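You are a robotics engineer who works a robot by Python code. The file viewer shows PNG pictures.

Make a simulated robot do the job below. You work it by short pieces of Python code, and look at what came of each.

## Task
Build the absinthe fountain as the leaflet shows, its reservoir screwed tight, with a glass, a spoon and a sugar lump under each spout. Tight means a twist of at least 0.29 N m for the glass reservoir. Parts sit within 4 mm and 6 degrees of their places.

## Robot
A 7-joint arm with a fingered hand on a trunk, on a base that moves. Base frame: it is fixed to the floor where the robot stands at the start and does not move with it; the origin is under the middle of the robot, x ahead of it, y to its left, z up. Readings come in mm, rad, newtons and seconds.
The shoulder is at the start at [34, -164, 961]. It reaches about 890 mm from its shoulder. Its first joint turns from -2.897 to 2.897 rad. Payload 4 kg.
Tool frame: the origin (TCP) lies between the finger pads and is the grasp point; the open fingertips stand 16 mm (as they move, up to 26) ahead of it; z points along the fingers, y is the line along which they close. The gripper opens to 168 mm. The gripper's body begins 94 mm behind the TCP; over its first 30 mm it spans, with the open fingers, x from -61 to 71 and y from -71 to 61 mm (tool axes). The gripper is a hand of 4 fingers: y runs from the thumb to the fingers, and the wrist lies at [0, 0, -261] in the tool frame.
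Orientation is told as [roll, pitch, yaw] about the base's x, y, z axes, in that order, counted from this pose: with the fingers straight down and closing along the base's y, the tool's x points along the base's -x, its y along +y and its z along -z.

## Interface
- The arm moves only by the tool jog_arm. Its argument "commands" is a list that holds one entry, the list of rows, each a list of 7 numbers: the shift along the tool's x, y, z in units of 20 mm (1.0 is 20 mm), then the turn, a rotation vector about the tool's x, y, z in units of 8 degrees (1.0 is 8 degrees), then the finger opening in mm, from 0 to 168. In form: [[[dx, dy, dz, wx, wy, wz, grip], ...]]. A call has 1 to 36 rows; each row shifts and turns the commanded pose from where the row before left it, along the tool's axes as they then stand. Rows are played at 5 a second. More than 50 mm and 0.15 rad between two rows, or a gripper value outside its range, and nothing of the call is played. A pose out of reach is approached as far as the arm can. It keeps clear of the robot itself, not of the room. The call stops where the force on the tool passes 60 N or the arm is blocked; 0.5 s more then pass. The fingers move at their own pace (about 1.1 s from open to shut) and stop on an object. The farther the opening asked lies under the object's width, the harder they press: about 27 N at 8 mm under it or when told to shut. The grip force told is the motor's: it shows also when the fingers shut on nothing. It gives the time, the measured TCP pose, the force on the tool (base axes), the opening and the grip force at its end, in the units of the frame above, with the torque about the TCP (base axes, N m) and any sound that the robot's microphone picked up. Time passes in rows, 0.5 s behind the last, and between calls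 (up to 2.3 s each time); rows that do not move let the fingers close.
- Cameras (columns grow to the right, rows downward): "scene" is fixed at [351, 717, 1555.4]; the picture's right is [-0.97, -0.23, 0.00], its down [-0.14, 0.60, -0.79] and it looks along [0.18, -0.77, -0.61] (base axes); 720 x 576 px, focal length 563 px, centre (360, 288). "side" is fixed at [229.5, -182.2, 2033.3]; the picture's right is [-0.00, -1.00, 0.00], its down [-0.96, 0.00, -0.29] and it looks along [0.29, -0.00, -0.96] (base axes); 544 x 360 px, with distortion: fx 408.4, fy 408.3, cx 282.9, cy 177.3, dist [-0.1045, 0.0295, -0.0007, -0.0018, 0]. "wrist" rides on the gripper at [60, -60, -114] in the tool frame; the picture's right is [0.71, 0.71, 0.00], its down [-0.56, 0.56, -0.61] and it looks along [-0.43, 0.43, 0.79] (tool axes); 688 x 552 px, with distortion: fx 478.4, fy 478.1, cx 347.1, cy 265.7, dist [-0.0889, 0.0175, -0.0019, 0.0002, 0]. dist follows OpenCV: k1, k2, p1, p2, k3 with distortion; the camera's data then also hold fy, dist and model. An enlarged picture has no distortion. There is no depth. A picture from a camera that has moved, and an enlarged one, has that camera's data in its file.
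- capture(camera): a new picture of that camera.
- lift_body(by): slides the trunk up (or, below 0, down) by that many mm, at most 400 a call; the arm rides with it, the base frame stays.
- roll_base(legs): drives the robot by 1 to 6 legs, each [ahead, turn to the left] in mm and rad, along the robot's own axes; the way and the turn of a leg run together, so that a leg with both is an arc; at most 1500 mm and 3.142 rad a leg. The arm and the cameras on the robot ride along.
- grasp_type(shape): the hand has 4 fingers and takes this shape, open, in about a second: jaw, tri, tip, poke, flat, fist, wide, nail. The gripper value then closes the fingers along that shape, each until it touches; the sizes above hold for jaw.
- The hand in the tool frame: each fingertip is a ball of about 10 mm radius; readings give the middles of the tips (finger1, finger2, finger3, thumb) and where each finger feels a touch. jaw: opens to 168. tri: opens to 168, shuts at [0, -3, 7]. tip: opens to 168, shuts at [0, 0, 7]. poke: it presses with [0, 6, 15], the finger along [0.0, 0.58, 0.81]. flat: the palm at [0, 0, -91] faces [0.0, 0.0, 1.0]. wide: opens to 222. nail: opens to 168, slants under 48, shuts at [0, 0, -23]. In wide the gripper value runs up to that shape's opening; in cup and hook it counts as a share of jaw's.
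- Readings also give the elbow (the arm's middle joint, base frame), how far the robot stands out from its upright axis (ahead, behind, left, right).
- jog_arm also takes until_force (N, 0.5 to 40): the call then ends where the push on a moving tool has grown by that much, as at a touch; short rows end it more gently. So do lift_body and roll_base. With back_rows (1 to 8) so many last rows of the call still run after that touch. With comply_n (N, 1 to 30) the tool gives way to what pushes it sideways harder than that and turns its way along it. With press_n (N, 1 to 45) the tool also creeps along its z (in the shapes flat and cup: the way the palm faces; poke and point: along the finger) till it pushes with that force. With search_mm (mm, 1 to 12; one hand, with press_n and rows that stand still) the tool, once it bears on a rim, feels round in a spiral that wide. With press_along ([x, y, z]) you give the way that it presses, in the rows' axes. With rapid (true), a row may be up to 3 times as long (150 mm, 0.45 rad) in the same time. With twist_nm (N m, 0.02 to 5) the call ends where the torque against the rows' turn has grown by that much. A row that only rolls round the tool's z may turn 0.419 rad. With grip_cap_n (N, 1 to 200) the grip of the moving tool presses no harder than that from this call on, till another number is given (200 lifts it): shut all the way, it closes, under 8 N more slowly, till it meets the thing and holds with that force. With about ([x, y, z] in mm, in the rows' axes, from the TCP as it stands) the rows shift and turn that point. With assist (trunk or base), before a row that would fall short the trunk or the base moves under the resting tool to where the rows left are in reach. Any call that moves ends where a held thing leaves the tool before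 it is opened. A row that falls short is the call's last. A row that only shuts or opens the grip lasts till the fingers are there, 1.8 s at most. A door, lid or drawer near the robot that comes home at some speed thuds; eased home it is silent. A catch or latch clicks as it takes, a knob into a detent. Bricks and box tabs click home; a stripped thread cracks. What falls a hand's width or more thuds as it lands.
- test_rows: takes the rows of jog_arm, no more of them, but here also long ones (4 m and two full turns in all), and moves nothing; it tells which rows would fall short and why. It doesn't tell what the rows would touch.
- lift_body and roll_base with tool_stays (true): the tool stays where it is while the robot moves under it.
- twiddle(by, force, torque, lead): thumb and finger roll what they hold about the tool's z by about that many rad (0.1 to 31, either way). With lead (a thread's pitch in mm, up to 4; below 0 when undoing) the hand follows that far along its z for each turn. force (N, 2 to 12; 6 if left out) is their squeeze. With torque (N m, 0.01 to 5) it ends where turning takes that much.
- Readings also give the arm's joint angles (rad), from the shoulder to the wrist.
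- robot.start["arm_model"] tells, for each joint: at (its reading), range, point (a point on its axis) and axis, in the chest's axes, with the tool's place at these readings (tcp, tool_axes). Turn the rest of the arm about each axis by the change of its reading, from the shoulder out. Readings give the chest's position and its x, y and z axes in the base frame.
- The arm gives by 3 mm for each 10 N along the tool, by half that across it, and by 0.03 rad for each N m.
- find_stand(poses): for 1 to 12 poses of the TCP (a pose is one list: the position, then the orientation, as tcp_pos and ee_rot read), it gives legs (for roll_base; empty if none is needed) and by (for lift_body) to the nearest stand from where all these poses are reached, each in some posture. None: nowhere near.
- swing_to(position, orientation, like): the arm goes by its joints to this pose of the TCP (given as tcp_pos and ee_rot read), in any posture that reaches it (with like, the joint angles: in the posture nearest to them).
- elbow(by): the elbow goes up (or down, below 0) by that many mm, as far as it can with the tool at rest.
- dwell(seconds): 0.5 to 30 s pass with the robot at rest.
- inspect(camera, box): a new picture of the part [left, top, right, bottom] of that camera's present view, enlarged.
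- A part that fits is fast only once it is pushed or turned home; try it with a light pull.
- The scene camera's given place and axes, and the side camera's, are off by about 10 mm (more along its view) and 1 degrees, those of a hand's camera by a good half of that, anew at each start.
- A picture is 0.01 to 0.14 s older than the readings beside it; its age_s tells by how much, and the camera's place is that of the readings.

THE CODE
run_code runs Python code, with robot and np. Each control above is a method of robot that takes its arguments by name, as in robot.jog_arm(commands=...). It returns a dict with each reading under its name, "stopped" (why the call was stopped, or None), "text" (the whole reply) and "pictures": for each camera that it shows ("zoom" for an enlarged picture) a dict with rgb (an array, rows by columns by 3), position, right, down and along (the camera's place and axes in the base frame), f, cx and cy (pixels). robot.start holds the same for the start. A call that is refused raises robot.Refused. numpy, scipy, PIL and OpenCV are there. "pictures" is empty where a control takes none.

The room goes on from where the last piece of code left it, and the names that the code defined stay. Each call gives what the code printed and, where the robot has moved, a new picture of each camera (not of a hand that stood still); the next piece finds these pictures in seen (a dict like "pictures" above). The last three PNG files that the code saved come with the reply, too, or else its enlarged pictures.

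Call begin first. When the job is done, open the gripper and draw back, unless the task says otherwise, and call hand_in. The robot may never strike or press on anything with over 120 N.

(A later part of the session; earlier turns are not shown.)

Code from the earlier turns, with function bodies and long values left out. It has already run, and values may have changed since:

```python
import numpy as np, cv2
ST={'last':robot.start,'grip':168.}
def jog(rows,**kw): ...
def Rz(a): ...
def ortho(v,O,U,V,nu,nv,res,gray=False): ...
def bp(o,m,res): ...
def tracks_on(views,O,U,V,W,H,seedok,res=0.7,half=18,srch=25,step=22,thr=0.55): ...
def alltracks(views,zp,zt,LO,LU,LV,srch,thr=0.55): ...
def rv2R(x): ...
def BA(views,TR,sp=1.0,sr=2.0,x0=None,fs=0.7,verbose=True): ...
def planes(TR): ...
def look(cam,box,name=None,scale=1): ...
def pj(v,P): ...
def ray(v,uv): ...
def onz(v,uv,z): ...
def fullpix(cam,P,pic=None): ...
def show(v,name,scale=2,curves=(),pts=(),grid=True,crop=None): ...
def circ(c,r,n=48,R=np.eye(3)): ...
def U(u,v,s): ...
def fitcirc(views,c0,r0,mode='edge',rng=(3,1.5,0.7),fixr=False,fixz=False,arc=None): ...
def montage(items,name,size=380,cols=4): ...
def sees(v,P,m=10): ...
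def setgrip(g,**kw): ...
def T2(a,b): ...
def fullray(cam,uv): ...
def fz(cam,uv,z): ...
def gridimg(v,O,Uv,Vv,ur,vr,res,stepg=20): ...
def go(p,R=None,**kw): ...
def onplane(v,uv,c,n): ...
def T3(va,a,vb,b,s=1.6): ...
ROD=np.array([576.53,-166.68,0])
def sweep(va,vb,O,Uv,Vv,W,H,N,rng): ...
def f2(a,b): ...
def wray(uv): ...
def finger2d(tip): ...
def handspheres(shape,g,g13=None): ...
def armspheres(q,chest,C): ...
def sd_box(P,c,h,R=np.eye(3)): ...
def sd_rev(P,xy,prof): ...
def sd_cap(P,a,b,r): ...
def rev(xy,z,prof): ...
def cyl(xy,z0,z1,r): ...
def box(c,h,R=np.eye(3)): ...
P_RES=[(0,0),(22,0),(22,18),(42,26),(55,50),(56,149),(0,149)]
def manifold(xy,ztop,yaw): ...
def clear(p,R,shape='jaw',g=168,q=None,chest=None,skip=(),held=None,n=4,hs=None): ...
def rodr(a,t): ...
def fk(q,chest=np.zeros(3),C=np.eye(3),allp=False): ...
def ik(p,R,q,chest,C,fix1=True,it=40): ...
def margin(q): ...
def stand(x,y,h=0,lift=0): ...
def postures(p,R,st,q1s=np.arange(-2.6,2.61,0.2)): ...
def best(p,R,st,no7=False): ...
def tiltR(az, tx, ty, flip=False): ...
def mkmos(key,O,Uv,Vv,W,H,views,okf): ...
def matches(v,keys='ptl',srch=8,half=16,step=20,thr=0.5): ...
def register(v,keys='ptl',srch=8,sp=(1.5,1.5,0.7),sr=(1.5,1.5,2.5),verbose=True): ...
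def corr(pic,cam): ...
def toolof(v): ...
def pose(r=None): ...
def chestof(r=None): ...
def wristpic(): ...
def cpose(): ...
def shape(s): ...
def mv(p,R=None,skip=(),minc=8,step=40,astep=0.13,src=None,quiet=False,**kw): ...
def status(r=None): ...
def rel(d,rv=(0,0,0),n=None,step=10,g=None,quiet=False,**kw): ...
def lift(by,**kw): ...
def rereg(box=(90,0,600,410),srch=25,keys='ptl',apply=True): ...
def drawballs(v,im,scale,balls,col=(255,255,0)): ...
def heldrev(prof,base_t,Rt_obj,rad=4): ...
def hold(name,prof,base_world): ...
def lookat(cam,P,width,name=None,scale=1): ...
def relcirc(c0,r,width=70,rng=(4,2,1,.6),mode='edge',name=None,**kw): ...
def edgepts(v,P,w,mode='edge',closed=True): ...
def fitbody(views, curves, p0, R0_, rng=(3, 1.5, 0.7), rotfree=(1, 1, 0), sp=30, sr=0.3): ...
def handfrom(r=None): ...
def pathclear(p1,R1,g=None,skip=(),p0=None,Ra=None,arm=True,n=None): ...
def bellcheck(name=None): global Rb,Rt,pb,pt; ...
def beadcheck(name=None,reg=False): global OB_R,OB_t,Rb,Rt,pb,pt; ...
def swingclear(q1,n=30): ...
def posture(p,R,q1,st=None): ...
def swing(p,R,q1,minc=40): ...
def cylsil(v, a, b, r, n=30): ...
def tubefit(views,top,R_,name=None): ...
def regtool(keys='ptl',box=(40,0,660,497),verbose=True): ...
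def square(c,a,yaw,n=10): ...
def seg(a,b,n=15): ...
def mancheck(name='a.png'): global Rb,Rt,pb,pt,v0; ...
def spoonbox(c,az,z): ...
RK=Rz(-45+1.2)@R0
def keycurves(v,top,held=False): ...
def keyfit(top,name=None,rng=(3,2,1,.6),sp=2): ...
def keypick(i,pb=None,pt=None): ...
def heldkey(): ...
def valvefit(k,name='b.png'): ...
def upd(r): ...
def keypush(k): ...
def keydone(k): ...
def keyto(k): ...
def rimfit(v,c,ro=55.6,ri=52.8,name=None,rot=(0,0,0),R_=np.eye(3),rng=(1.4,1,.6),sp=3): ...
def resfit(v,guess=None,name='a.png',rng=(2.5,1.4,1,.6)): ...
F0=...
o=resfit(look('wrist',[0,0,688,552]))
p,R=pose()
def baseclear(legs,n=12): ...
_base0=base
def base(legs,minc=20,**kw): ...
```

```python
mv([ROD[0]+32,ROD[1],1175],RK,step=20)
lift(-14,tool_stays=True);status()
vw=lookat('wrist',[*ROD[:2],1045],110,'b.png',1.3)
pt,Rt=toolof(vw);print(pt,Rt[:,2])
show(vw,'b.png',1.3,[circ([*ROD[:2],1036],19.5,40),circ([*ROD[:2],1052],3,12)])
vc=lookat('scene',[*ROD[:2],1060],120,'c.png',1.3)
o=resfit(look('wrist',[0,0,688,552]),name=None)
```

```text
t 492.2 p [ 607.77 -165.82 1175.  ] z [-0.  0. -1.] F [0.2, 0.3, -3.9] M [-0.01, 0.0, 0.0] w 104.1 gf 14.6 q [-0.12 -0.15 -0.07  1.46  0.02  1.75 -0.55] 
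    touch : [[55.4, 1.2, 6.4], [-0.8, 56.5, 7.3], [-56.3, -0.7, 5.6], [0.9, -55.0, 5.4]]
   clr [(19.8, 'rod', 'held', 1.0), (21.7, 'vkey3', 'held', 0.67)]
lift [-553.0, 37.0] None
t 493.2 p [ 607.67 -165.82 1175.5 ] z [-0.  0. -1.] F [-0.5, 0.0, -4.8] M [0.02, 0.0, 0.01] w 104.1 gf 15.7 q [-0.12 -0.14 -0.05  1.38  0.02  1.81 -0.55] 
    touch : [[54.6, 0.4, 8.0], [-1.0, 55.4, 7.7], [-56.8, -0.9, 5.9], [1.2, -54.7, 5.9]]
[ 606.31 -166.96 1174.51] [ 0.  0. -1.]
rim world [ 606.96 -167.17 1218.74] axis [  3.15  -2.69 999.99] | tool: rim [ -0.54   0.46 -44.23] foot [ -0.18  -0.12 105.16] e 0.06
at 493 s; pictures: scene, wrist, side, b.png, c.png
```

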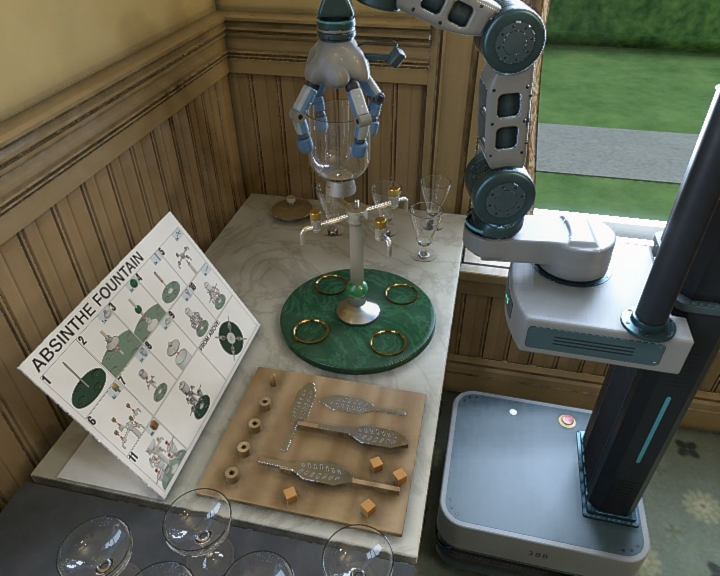

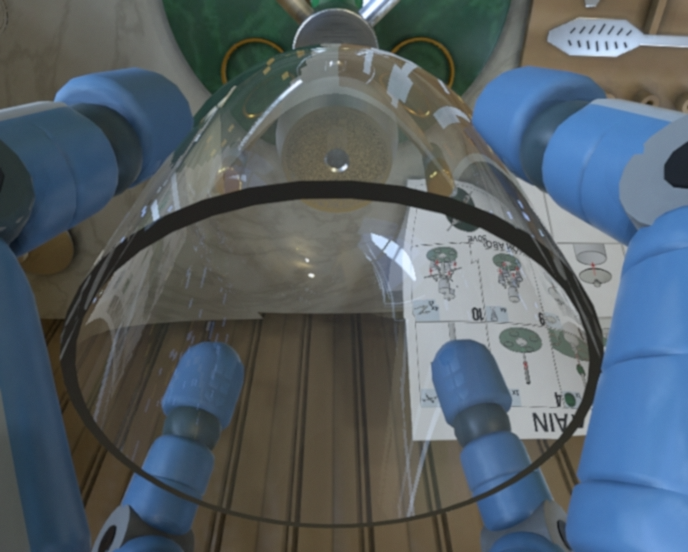

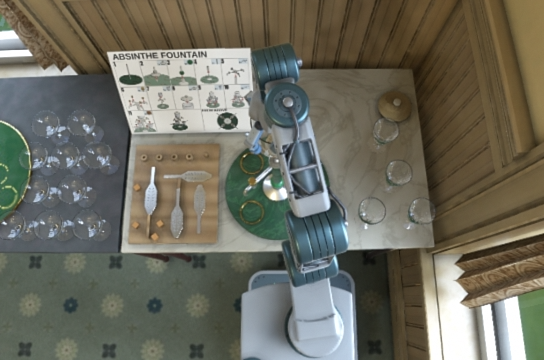

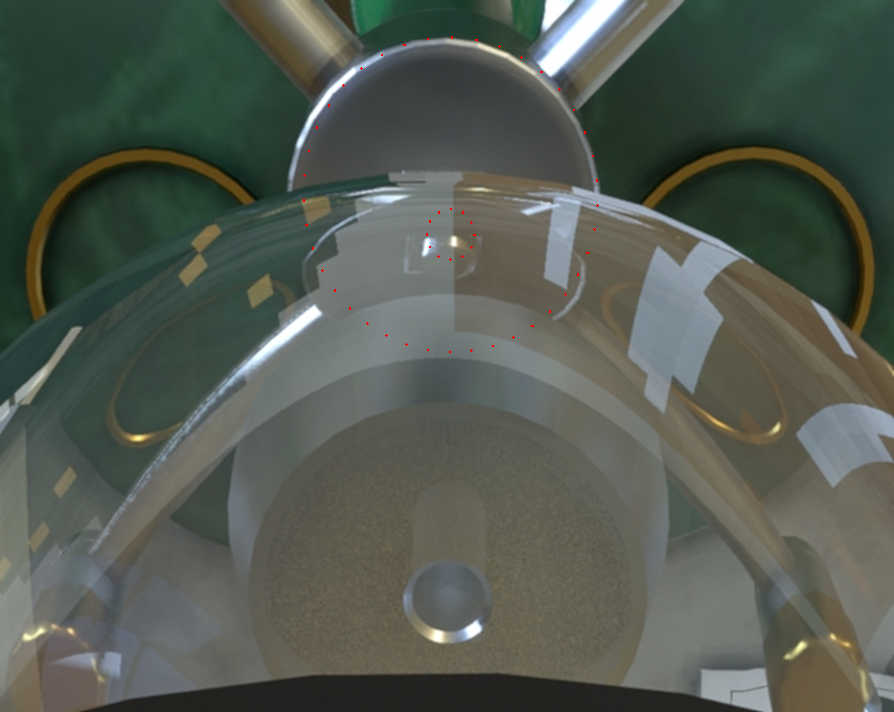

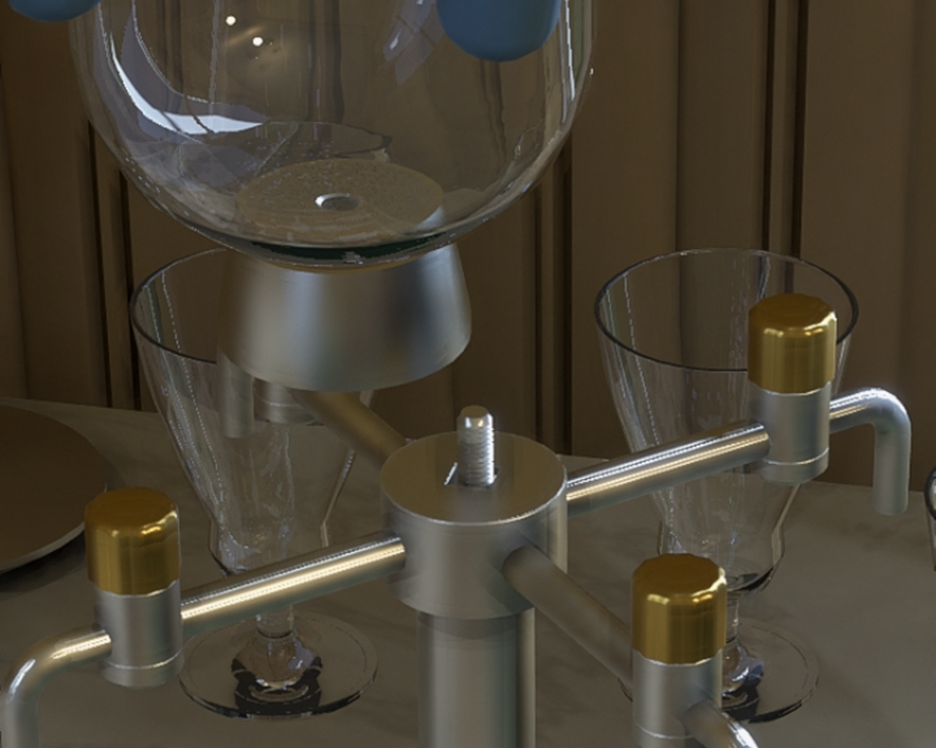

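```python
rel([22,0,0],step=11)
vw=lookat('wrist',[*ROD[:2],1045],70)
pt,Rt=toolof(vw);print(pt,Rt[:,2])
fh=fitcirc([vw],[ROD[0],ROD[1]-.8,1035.5],20,'edge',rng=(1.5,.8,.5),fixz=True);print(fh)
show(vw,'b.png',1.3,[circ(*fh[:2],40),circ([*ROD[:2],1052],3,12),circ([*ROD[:2],1036],4,12)])
print(U)
```

```text
t 494.2 p [ 628.67 -164.94 1174.  ] z [-0.  0. -1.] F [0.3, 1.2, -3.6] M [0.0, -0.02, 0.01] w 104.1 gf 15.3 q [-0.12 -0.13  0.04  1.29  0.02  1.82 -0.56] 
    touch : [[55.1, 1.1, 6.5], [-1.6, 55.7, 6.7], [-56.0, -1.3, 6.7], [1.4, -54.8, 6.1]]
[ 629.11 -167.03 1174.85] [-0.  0. -1.]
(array([ 576.55, -167.76, 1035.5 ]), np.float64(21.32829515726389), np.float64(0.2014302462196086))
<function U at 0x7f5fc17c2840>
at 494 s; pictures: scene, wrist, side, b.png
```

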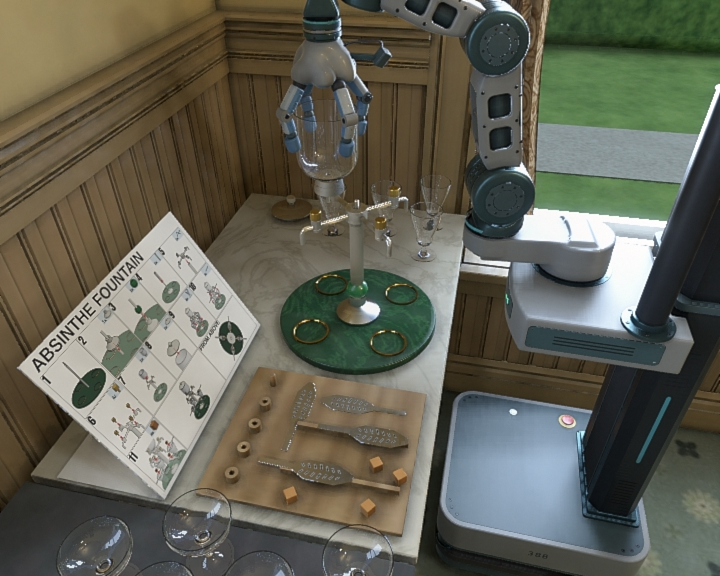

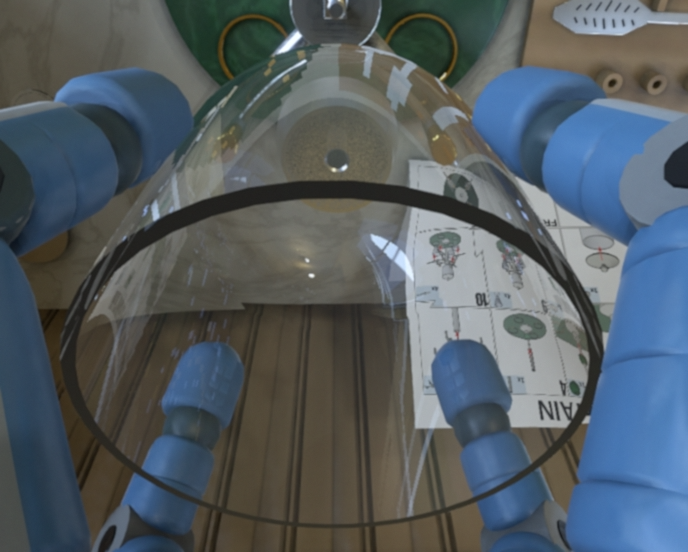

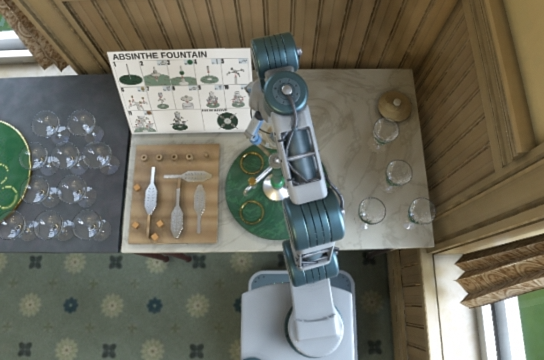

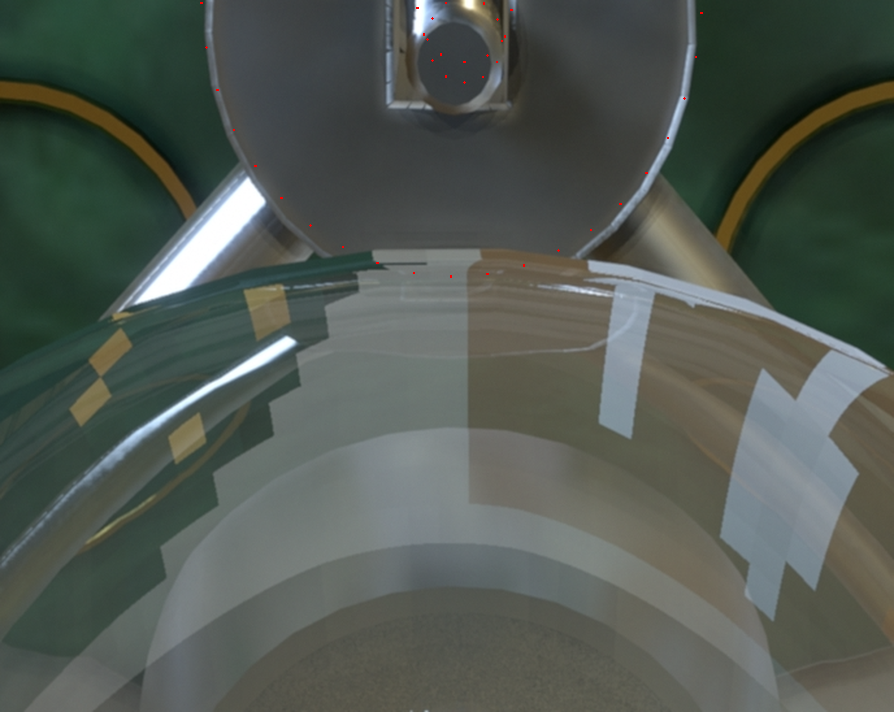

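```python
c0=onz(vw,U(458,64,1.3),1052);print(c0)
fs=fitcirc([vw],c0,3.0,'edge',rng=(.6,.4),fixz=True);print(fs)
stud=fs[0]
foot=pt+Rt@[-0.2,-0.1,105.2];print(foot,Rt[:,2]*1000)
d=stud-foot+[0,0,8];print(d)
rel([d[0],d[1],0],step=14,quiet=True);rel([0,0,d[2]],step=5)
vc=lookat('scene',[*ROD[:2],1060],120,'c.png',1.3)
vv=look('wrist',[250,80,430,225],'a.png',1.2);pt,Rt=toolof(vv);print(pt+Rt@[-0.2,-0.1,105.2],Rt[:,2]*1000)
show(vc,'c.png',1.3,[circ([*ROD[:2],1060],28,60),circ([*ROD[:2],1052],3,12),circ([*ROD[:2],1060+28.8],23.3,40)])
```

```text
[ 578.22 -167.21 1052.  ]
(array([ 578.21, -167.53, 1052.  ]), np.float64(2.9412050068208853), np.float64(0.023907878759238603))
[ 629.12 -166.78 1069.65] [  -0.54    4.44 -999.99]
[-50.91  -0.75  -9.65]
t 496.5 p [ 576.77 -166.69 1163.5 ] z [-0.  0. -1.] F [0.3, -0.3, -4.2] M [0.01, 0.04, 0.0] w 104.3 gf 14.7 q [-0.13 -0.16 -0.17  1.55  0.02  1.77 -0.53] 
    touch : [[55.0, 0.4, 7.5], [-1.1, 55.9, 6.7], [-56.4, -0.5, 5.7], [0.8, -55.5, 6.1]]
[ 577.7  -166.56 1060.14] [    1.64     2.23 -1000.  ]
at 496 s; pictures: scene, wrist, side, a.png, c.png
```

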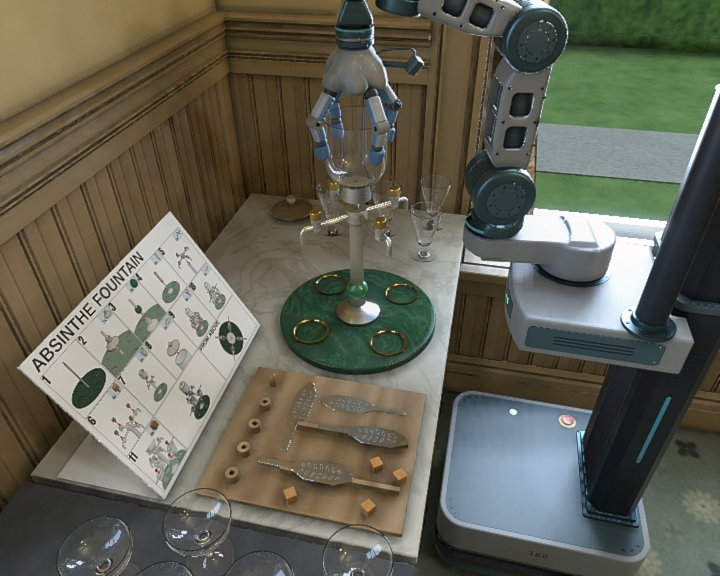

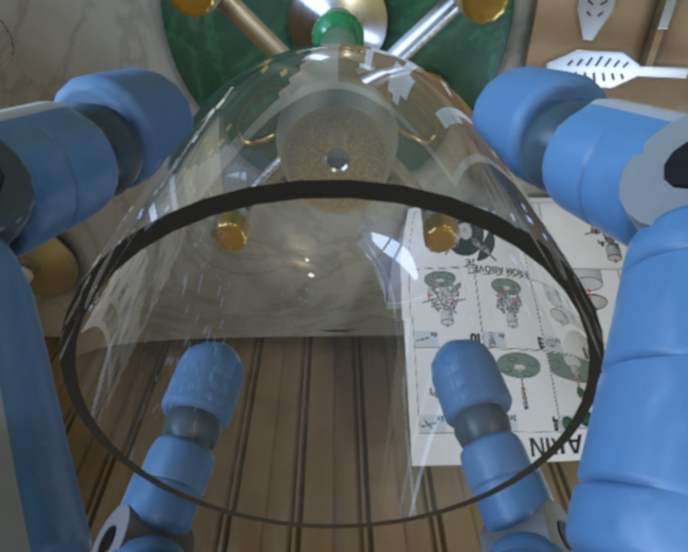

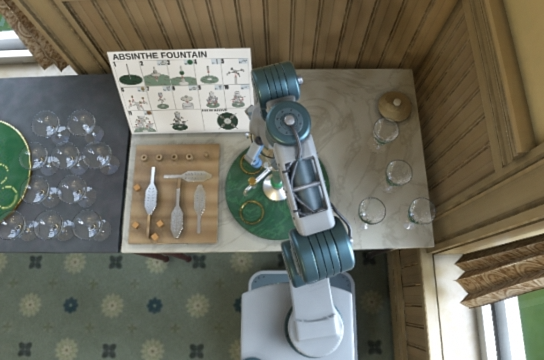

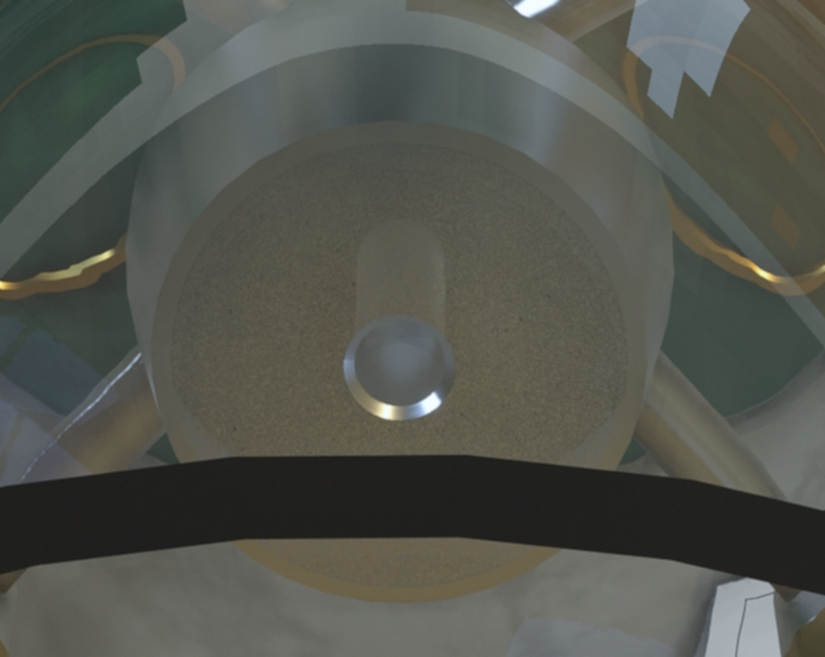

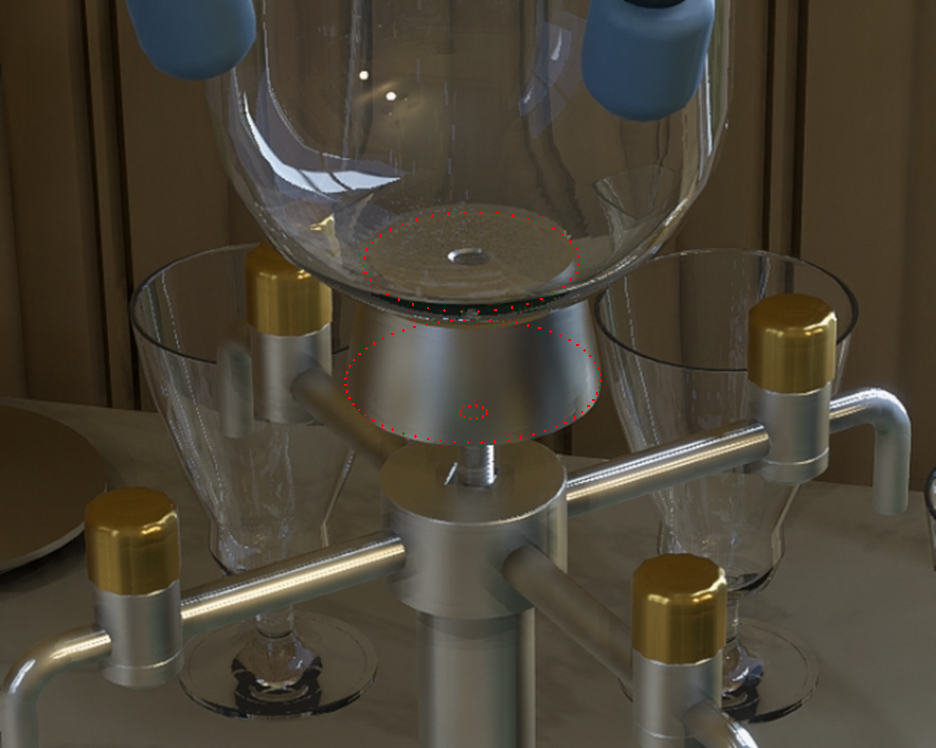

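```python
def roll(ang,dz=0,step=0.3,g=None,**kw):
    n=int(np.ceil(abs(ang)/step));g=ST['grip'] if g is None else g
    return jog([[0,0,dz/n/20,0,0,np.degrees(ang/n)/8,g]]*n,**kw)
q7=lambda:ST['last']['joint angles'][6]
roll(-1.7,step=0.2);status()
def footfit(z,name='c.png'):
    vc=lookat('scene',[*ROD[:2],1056],90)
    a=np.radians(np.linspace(15,195,60));C=[(np.c_[28*np.cos(a),28*np.sin(a),0*a],'edge',False)]
    pb,_,e=fitbody([vc],C,[*ROD[:2],z],np.eye(3),rng=(2.5,1.2,.6),rotfree=(0,0,0),sp=3)
    o,d=vc['p'],pb-vc['p'];pz=o+d*(z-o[2])/d[2]
    show(vc,name,1.3,[pb+C[0][0],circ([*ROD[:2],1052],3,12),circ([*ROD[:2],1040],4,16)]);print('foot',pb,'at z',pz,e)
    return pz,vc
pt,Rt=cpose();print(pt+Rt@[-0.2,-0.1,105.2],Rt[:,2]*1000)
pz,vc=footfit(1060)
vk=look('wrist',[100,0,580,385],'a.png',1.3)
```

```text
t 498.8 p [ 576.67 -166.39 1163.8 ] z [ 0.  0. -1.] F [0.2, 0.7, -4.4] M [-0.04, 0.05, 0.01] w 104.3 gf 14.6 q [ 0.13 -0.56 -0.12  1.49  0.01  1.77 -2.07] 
    touch : [[55.4, 0.5, 7.3], [-0.8, 56.5, 7.0], [-55.9, -1.1, 5.9], [1.0, -55.4, 6.5]]
[ 577.71 -165.54 1060.04] [   1.56    3.05 -999.99]
foot [ 576.92 -169.36 1057.64] at z [ 575.82 -165.14 1060.  ] 0.04428090605677328
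at 499 s; pictures: scene, wrist, side, c.png, a.png
```

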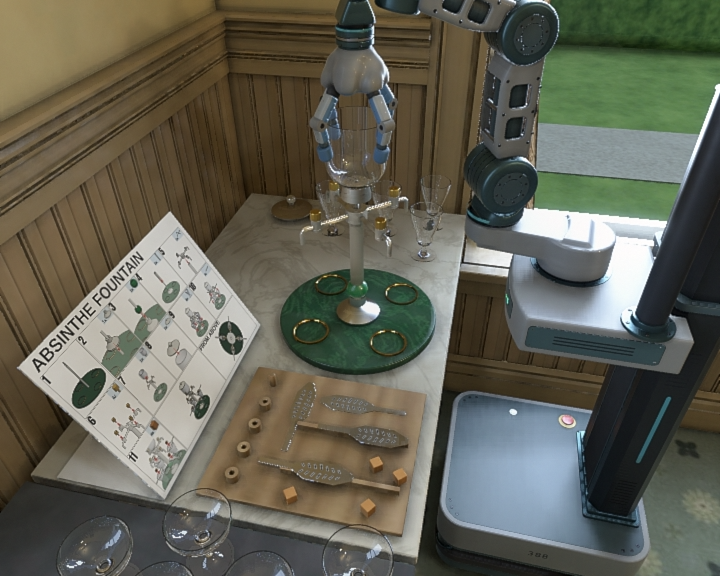

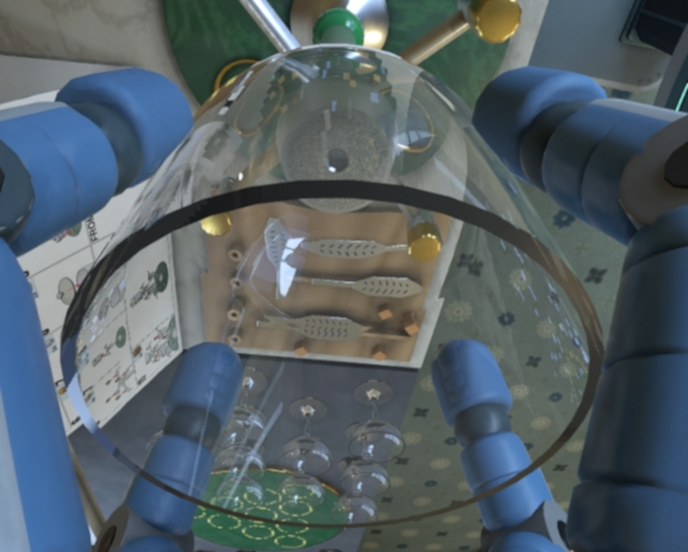

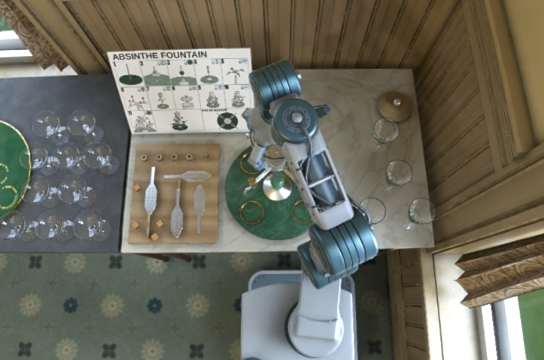

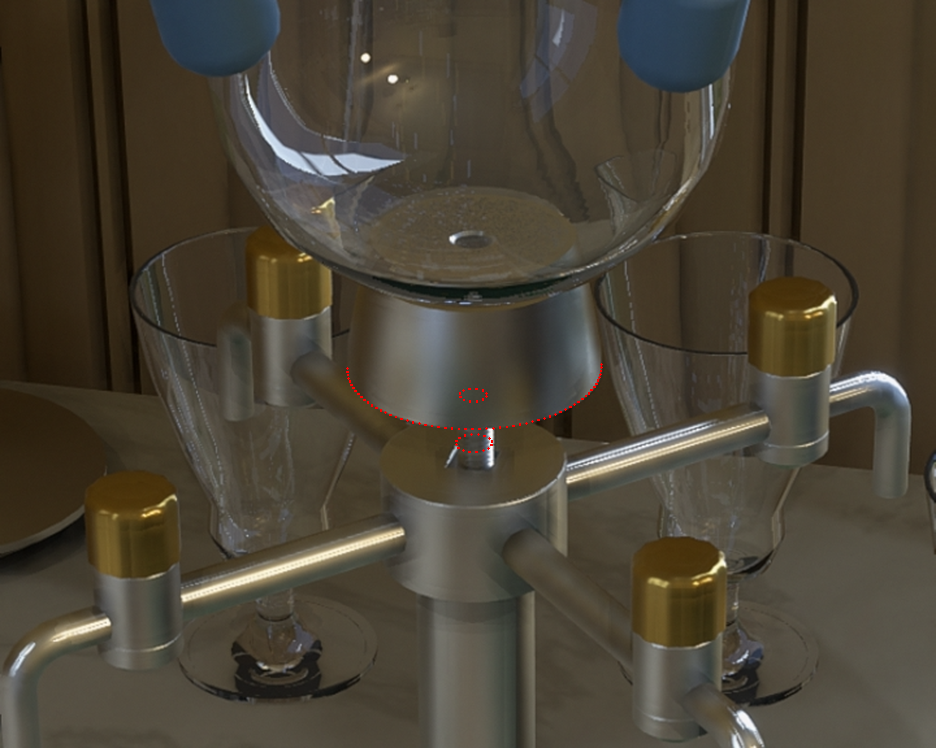

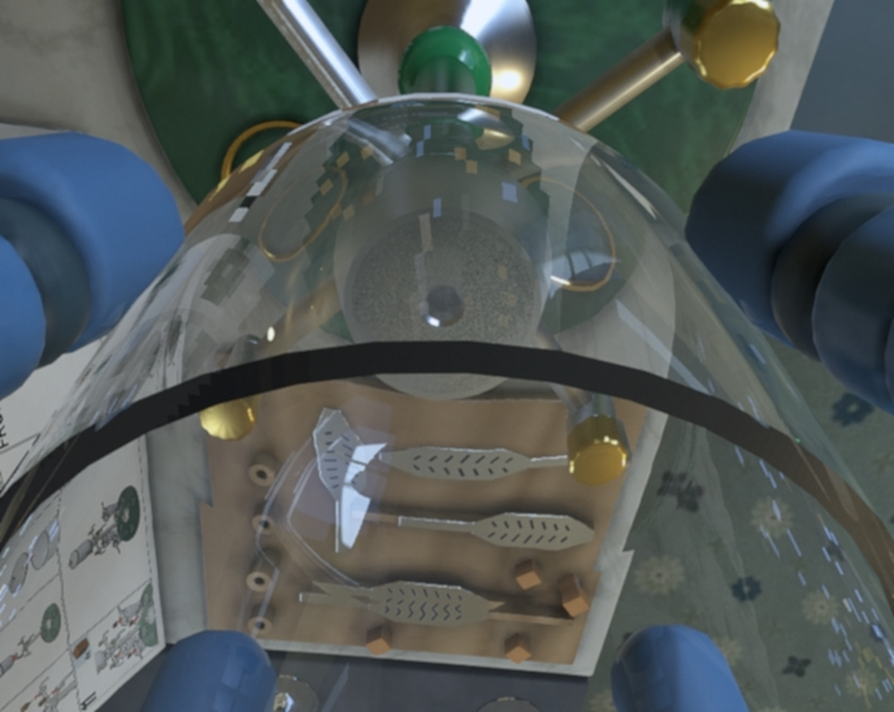

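```python
def still(n=3,show_=True):
    r=jog([[0,0,0,0,0,0,ST['grip']]]*n)
    if show_: status()
    return r
rel([-0.2,-0.7,-4],n=2,quiet=True)
r=rel([0,0,-9],step=0.5,until_force=2.5);still(4)
pt,Rt=cpose();print(pt+Rt@[-0.2,-0.1,105.2],Rt[:,2]*1000)
pz,vc=footfit(1050)
```

```text
t 503.9 p [ 576.87 -167.29 1152.6 ] z [ 0.  0. -1.] F [-0.3, -1.0, -5.1] M [0.01, 0.03, 0.0] w 104.3 gf 15.2 q [ 0.14 -0.57 -0.13  1.55  0.01  1.72 -2.07] 
    touch : [[55.7, 0.7, 7.5], [-1.4, 55.8, 6.9], [-55.8, -0.7, 5.8], [1.1, -54.7, 7.8]]
t 505.3 p [ 576.67 -167.29 1152.6 ] z [ 0.  0. -1.] F [0.06, 0.0, -4.23] M [0.01, 0.0, 0.0] w 104.3 gf 15.0 q [ 0.14 -0.58 -0.13  1.55  0.01  1.72 -2.07] 
    touch : [[54.9, 1.2, 7.0], [-1.5, 56.0, 6.5], [-56.1, -1.1, 5.2], [1.6, -55.6, 5.9]]
[ 577.31 -165.41 1045.37] [   3.41    4.82 -999.98]
foot [ 576.76 -170.67 1044.02] at z [ 574.05 -160.23 1050.  ] 0.0436837794327171
at 505 s; pictures: scene, wrist, side, c.png
```

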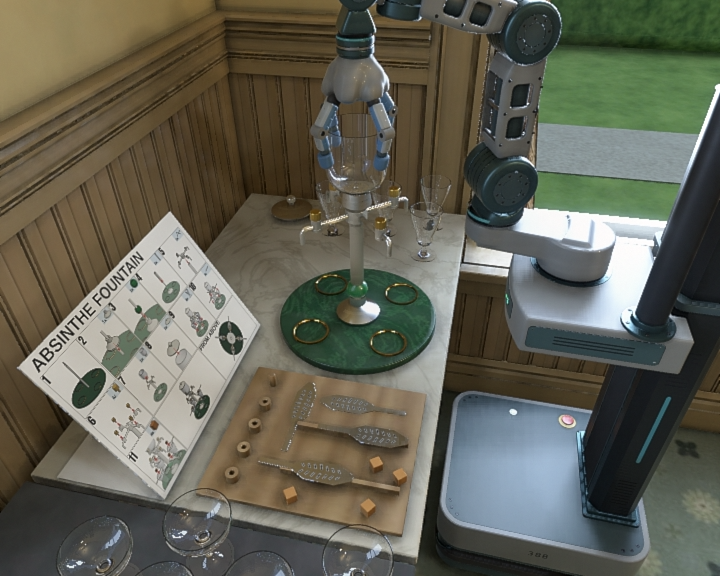

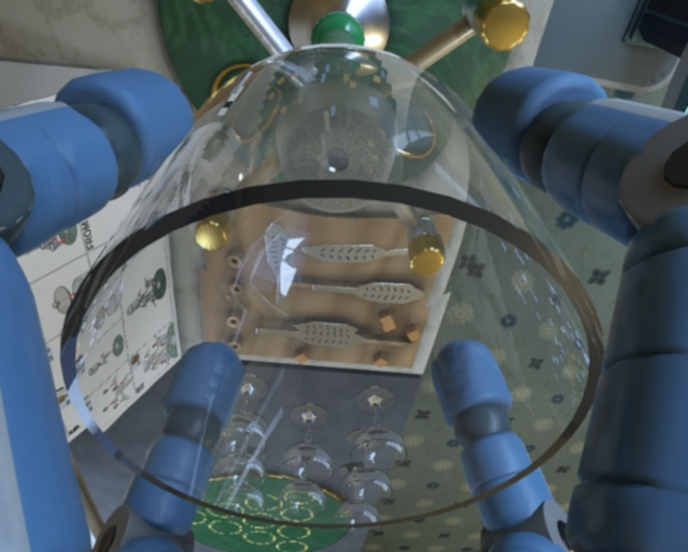

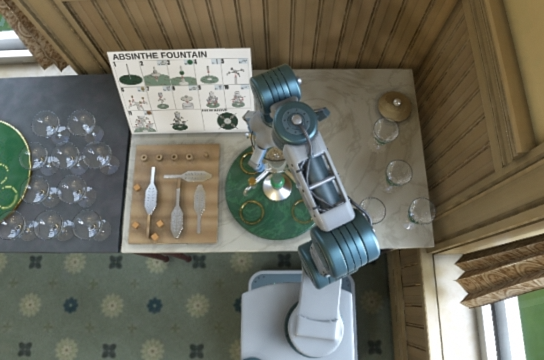

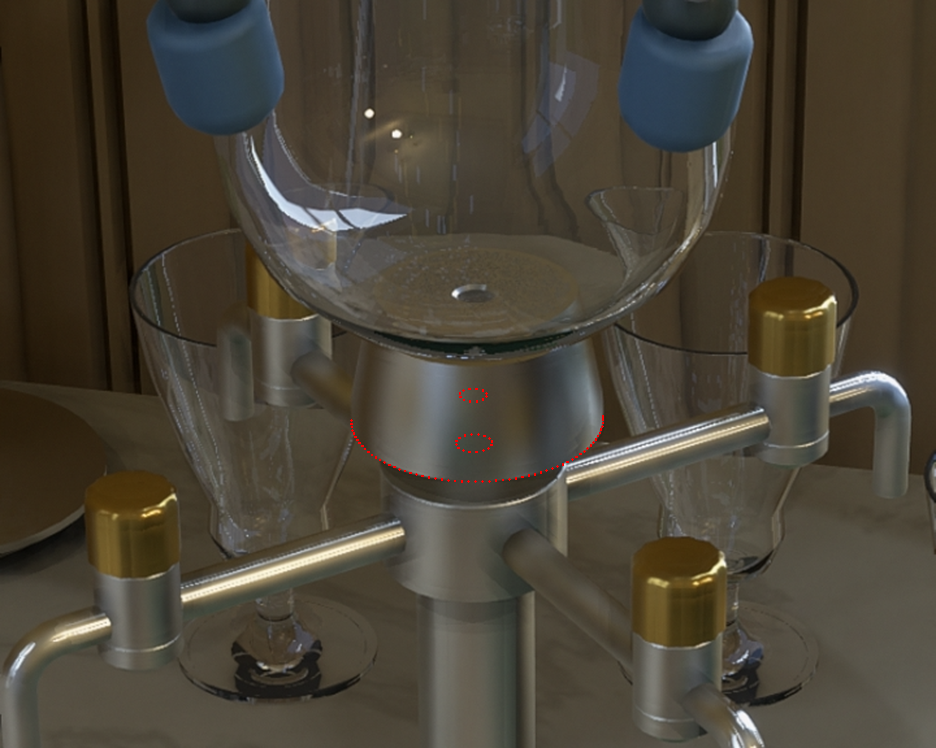

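```python
r=rel([0,0,-11],step=0.5,until_force=3);still(4)
pt,Rt=cpose();print(pt+Rt@[-0.2,-0.1,105.2],Rt[:,2]*1000)
def footz(z0,name='c.png'):
    vc=lookat('scene',[*ROD[:2],1046],90)
    a=np.radians(np.linspace(15,195,60));C=[(np.c_[28*np.cos(a),28*np.sin(a),0*a],'edge',False)]
    pb,_,e=fitbody([vc],C,[*ROD[:2],z0],np.eye(3),rng=(2.5,1.2,.6),rotfree=(0,0,0),sp=3)
    o,d=vc['p'],pb-vc['p'];pz=o+d*(ROD[1]-o[1])/d[1]
    show(vc,name,1.3,[pb+C[0][0]]);print('foot',pz,'e %.2f'%e)
    return pz
footz(pt[2]-105.2)
```

```text
t 508.5 p [ 578.27 -166.29 1145.1 ] z [ 0.  0. -1.] F [0.2, 2.9, -3.8] M [-0.04, 0.05, 0.03] w 104.3 gf 15.2 q [ 0.14 -0.58 -0.13  1.57  0.02  1.7  -2.07] STOP: stopped in row 14: the force on the tool changed by as much as was asked; the commanded pose now lies on the row's line, as far along as the tool got
    touch : [[55.5, 1.1, 6.6], [-1.0, 56.4, 7.3], [-55.9, -0.8, 6.3], [0.7, -55.2, 6.3]]
    stopped in row 14 : the force on the tool changed by as much as was asked; the commanded pose now lies on the row's line, as far along as the tool got
t 509.9 p [ 578.27 -166.29 1145.1 ] z [ 0.  0. -1.] F [1.29, 2.94, -2.98] M [-0.01, 0.08, 0.03] w 104.3 gf 14.7 q [ 0.14 -0.58 -0.13  1.57  0.02  1.7  -2.07] 
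    touch : [[55.1, 1.2, 6.8], [-0.8, 56.3, 7.3], [-56.2, -1.1, 6.2], [0.5, -54.3, 6.2]]
[ 578.57 -166.9  1040.79] [   3.64    1.62 -999.99]
foot [ 576.34 -166.68 1040.65] e 0.09
at 510 s; pictures: scene, wrist, side, c.png
```

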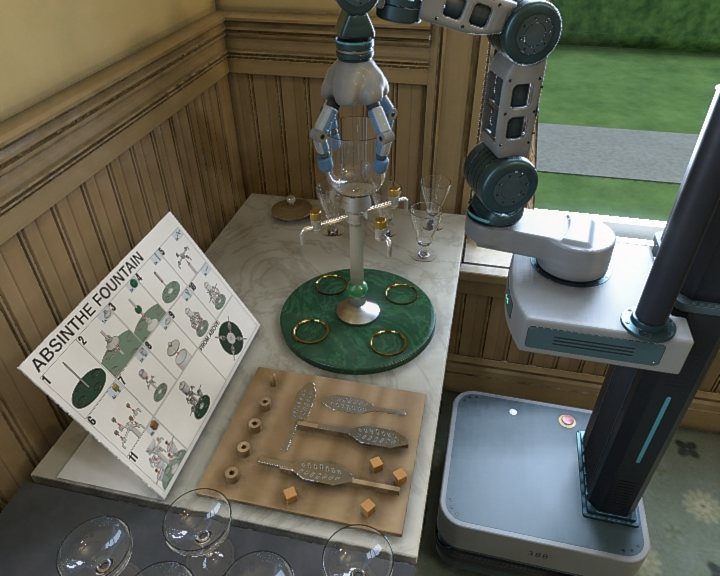

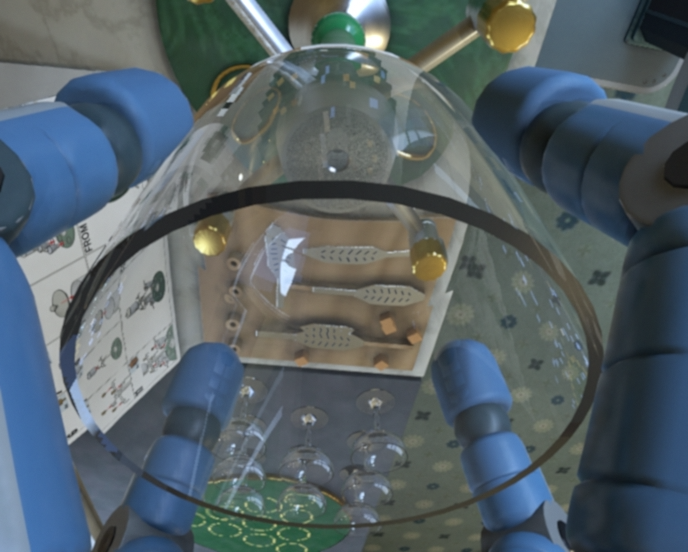

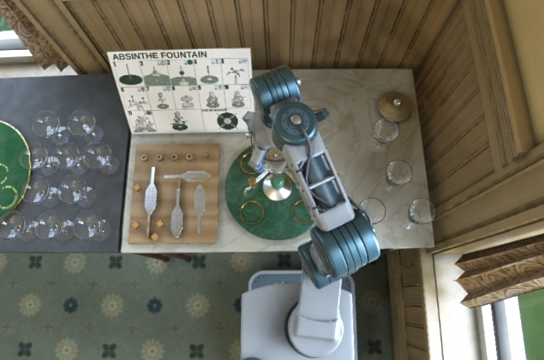

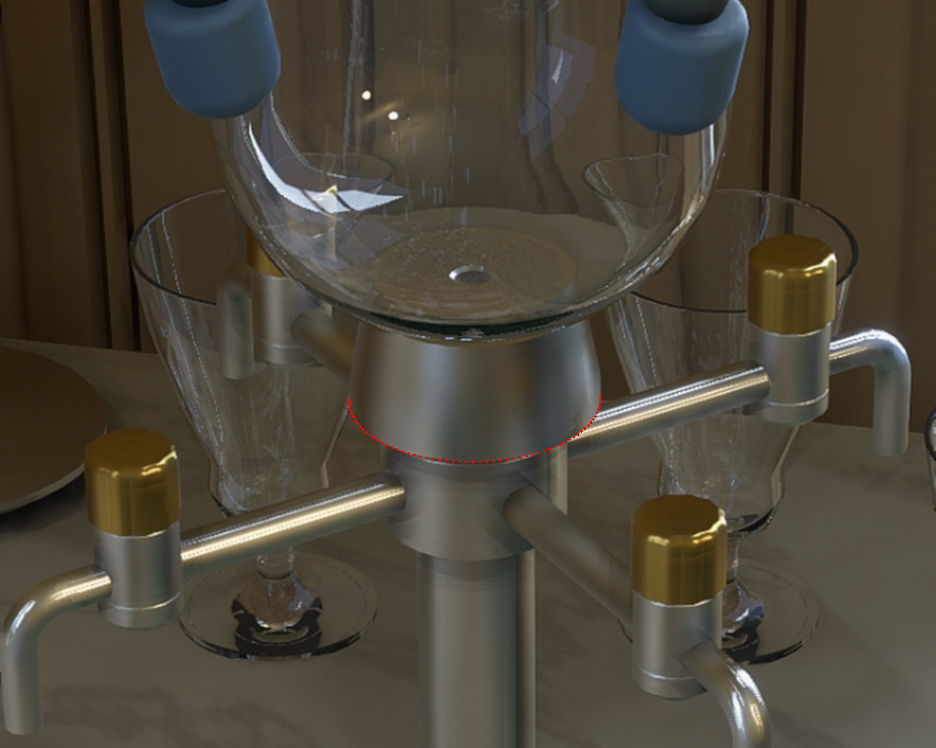

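```python
rel([0.35,0.75,-0.7],n=2,quiet=True);still(4)
r=roll(1.6,dz=0.3,step=0.12,twist_nm=0.15);status();still(4)
footz(1040.5)
```

```text
t 512.2 p [ 578.17 -166.19 1145.1 ] z [ 0.  0. -1.] F [2.44, 0.85, -2.48] M [0.01, 0.03, 0.04] w 104.3 gf 14.7 q [ 0.14 -0.58 -0.13  1.57  0.01  1.7  -2.07] 
    touch : [[55.1, 0.8, 7.0], [-0.9, 56.2, 6.6], [-56.1, -1.4, 6.5], [0.9, -54.6, 6.7]]
t 515.5 p [ 577.97 -165.79 1144.7 ] z [ 0. -0. -1.] F [-1.2, 3.4, -2.0] M [0.02, 0.01, 0.07] w 104.0 gf 15.1 q [-0.09 -0.22 -0.19  1.62 -0.    1.7  -0.58] 
    touch : [[55.1, 1.2, 7.1], [-1.2, 55.4, 6.5], [-56.0, -1.2, 6.0], [1.1, -55.4, 5.6]]
t 516.9 p [ 577.97 -165.79 1144.7 ] z [ 0. -0. -1.] F [-1.25, 3.15, -2.81] M [0.0, -0.02, 0.03] w 104.0 gf 14.8 q [-0.09 -0.22 -0.19  1.62 -0.    1.7  -0.58] 
    touch : [[55.1, 1.0, 7.0], [-1.1, 55.8, 6.2], [-55.9, -0.2, 6.0], [1.0, -54.9, 5.0]]
foot [ 576.35 -166.68 1040.2 ] e 0.06
at 517 s; pictures: scene, wrist, side, c.png
```

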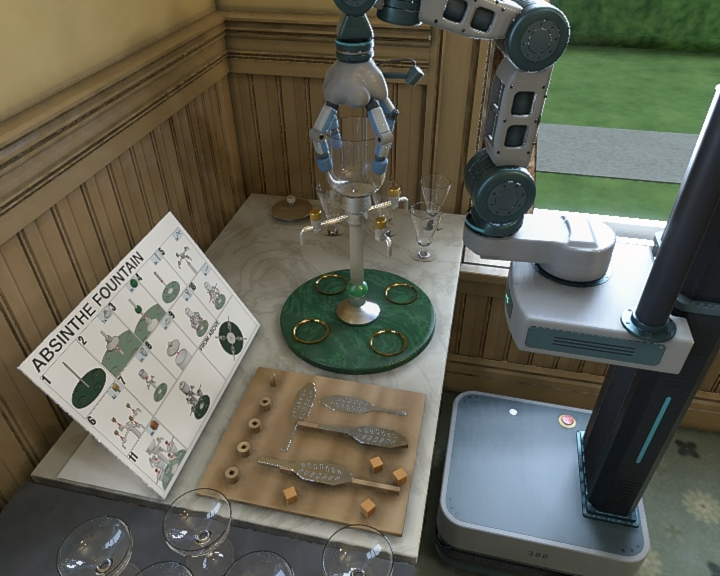

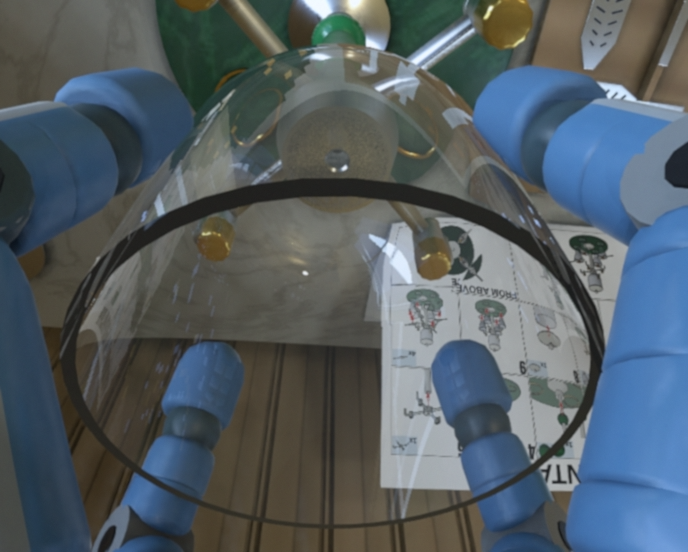

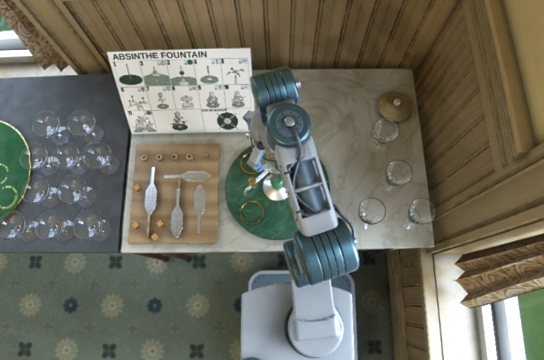

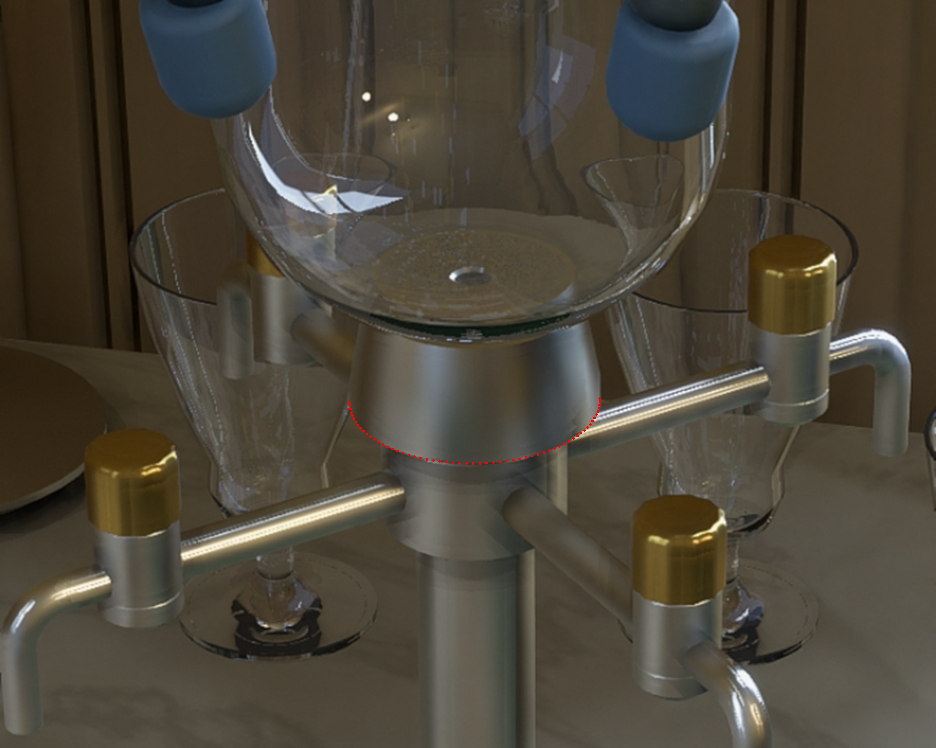

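```python
rel([0,0.4,0],n=1,quiet=True)
r=roll(1.7,dz=0.42,step=0.15,twist_nm=0.15);still(3);footz(1040)
if not r['stopped']:
    r=roll(1.6,dz=0.42,step=0.15,twist_nm=0.15);print(r['stopped']);still(3);footz(1039.5)
```

```text
t 521.7 p [ 578.47 -166.59 1145.1 ] z [-0.  0. -1.] F [1.91, 2.94, -2.68] M [-0.01, -0.01, -0.02] w 104.0 gf 15.4 q [-0.35  0.2  -0.19  1.63  0.01  1.7   0.95] 
    touch : [[54.9, 1.5, 7.3], [-2.0, 56.7, 5.9], [-55.8, -0.9, 6.8], [1.2, -55.1, 5.9]]
foot [ 576.26 -166.68 1039.94] e 0.09
None
t 525.6 p [ 578.77 -166.99 1145.  ] z [ 0.  0. -1.] F [0.94, 2.91, -5.56] M [0.04, 0.0, 0.01] w 104.0 gf 15.3 q [-0.58  0.56 -0.13  1.58  0.02  1.7   2.41] 
    touch : [[55.4, 0.7, 6.3], [-1.4, 54.2, 5.6], [-55.9, 0.0, 6.3], [0.6, -55.4, 6.0]]
foot [ 576.33 -166.68 1039.67] e 0.08
at 526 s; pictures: scene, wrist, side, c.png
```

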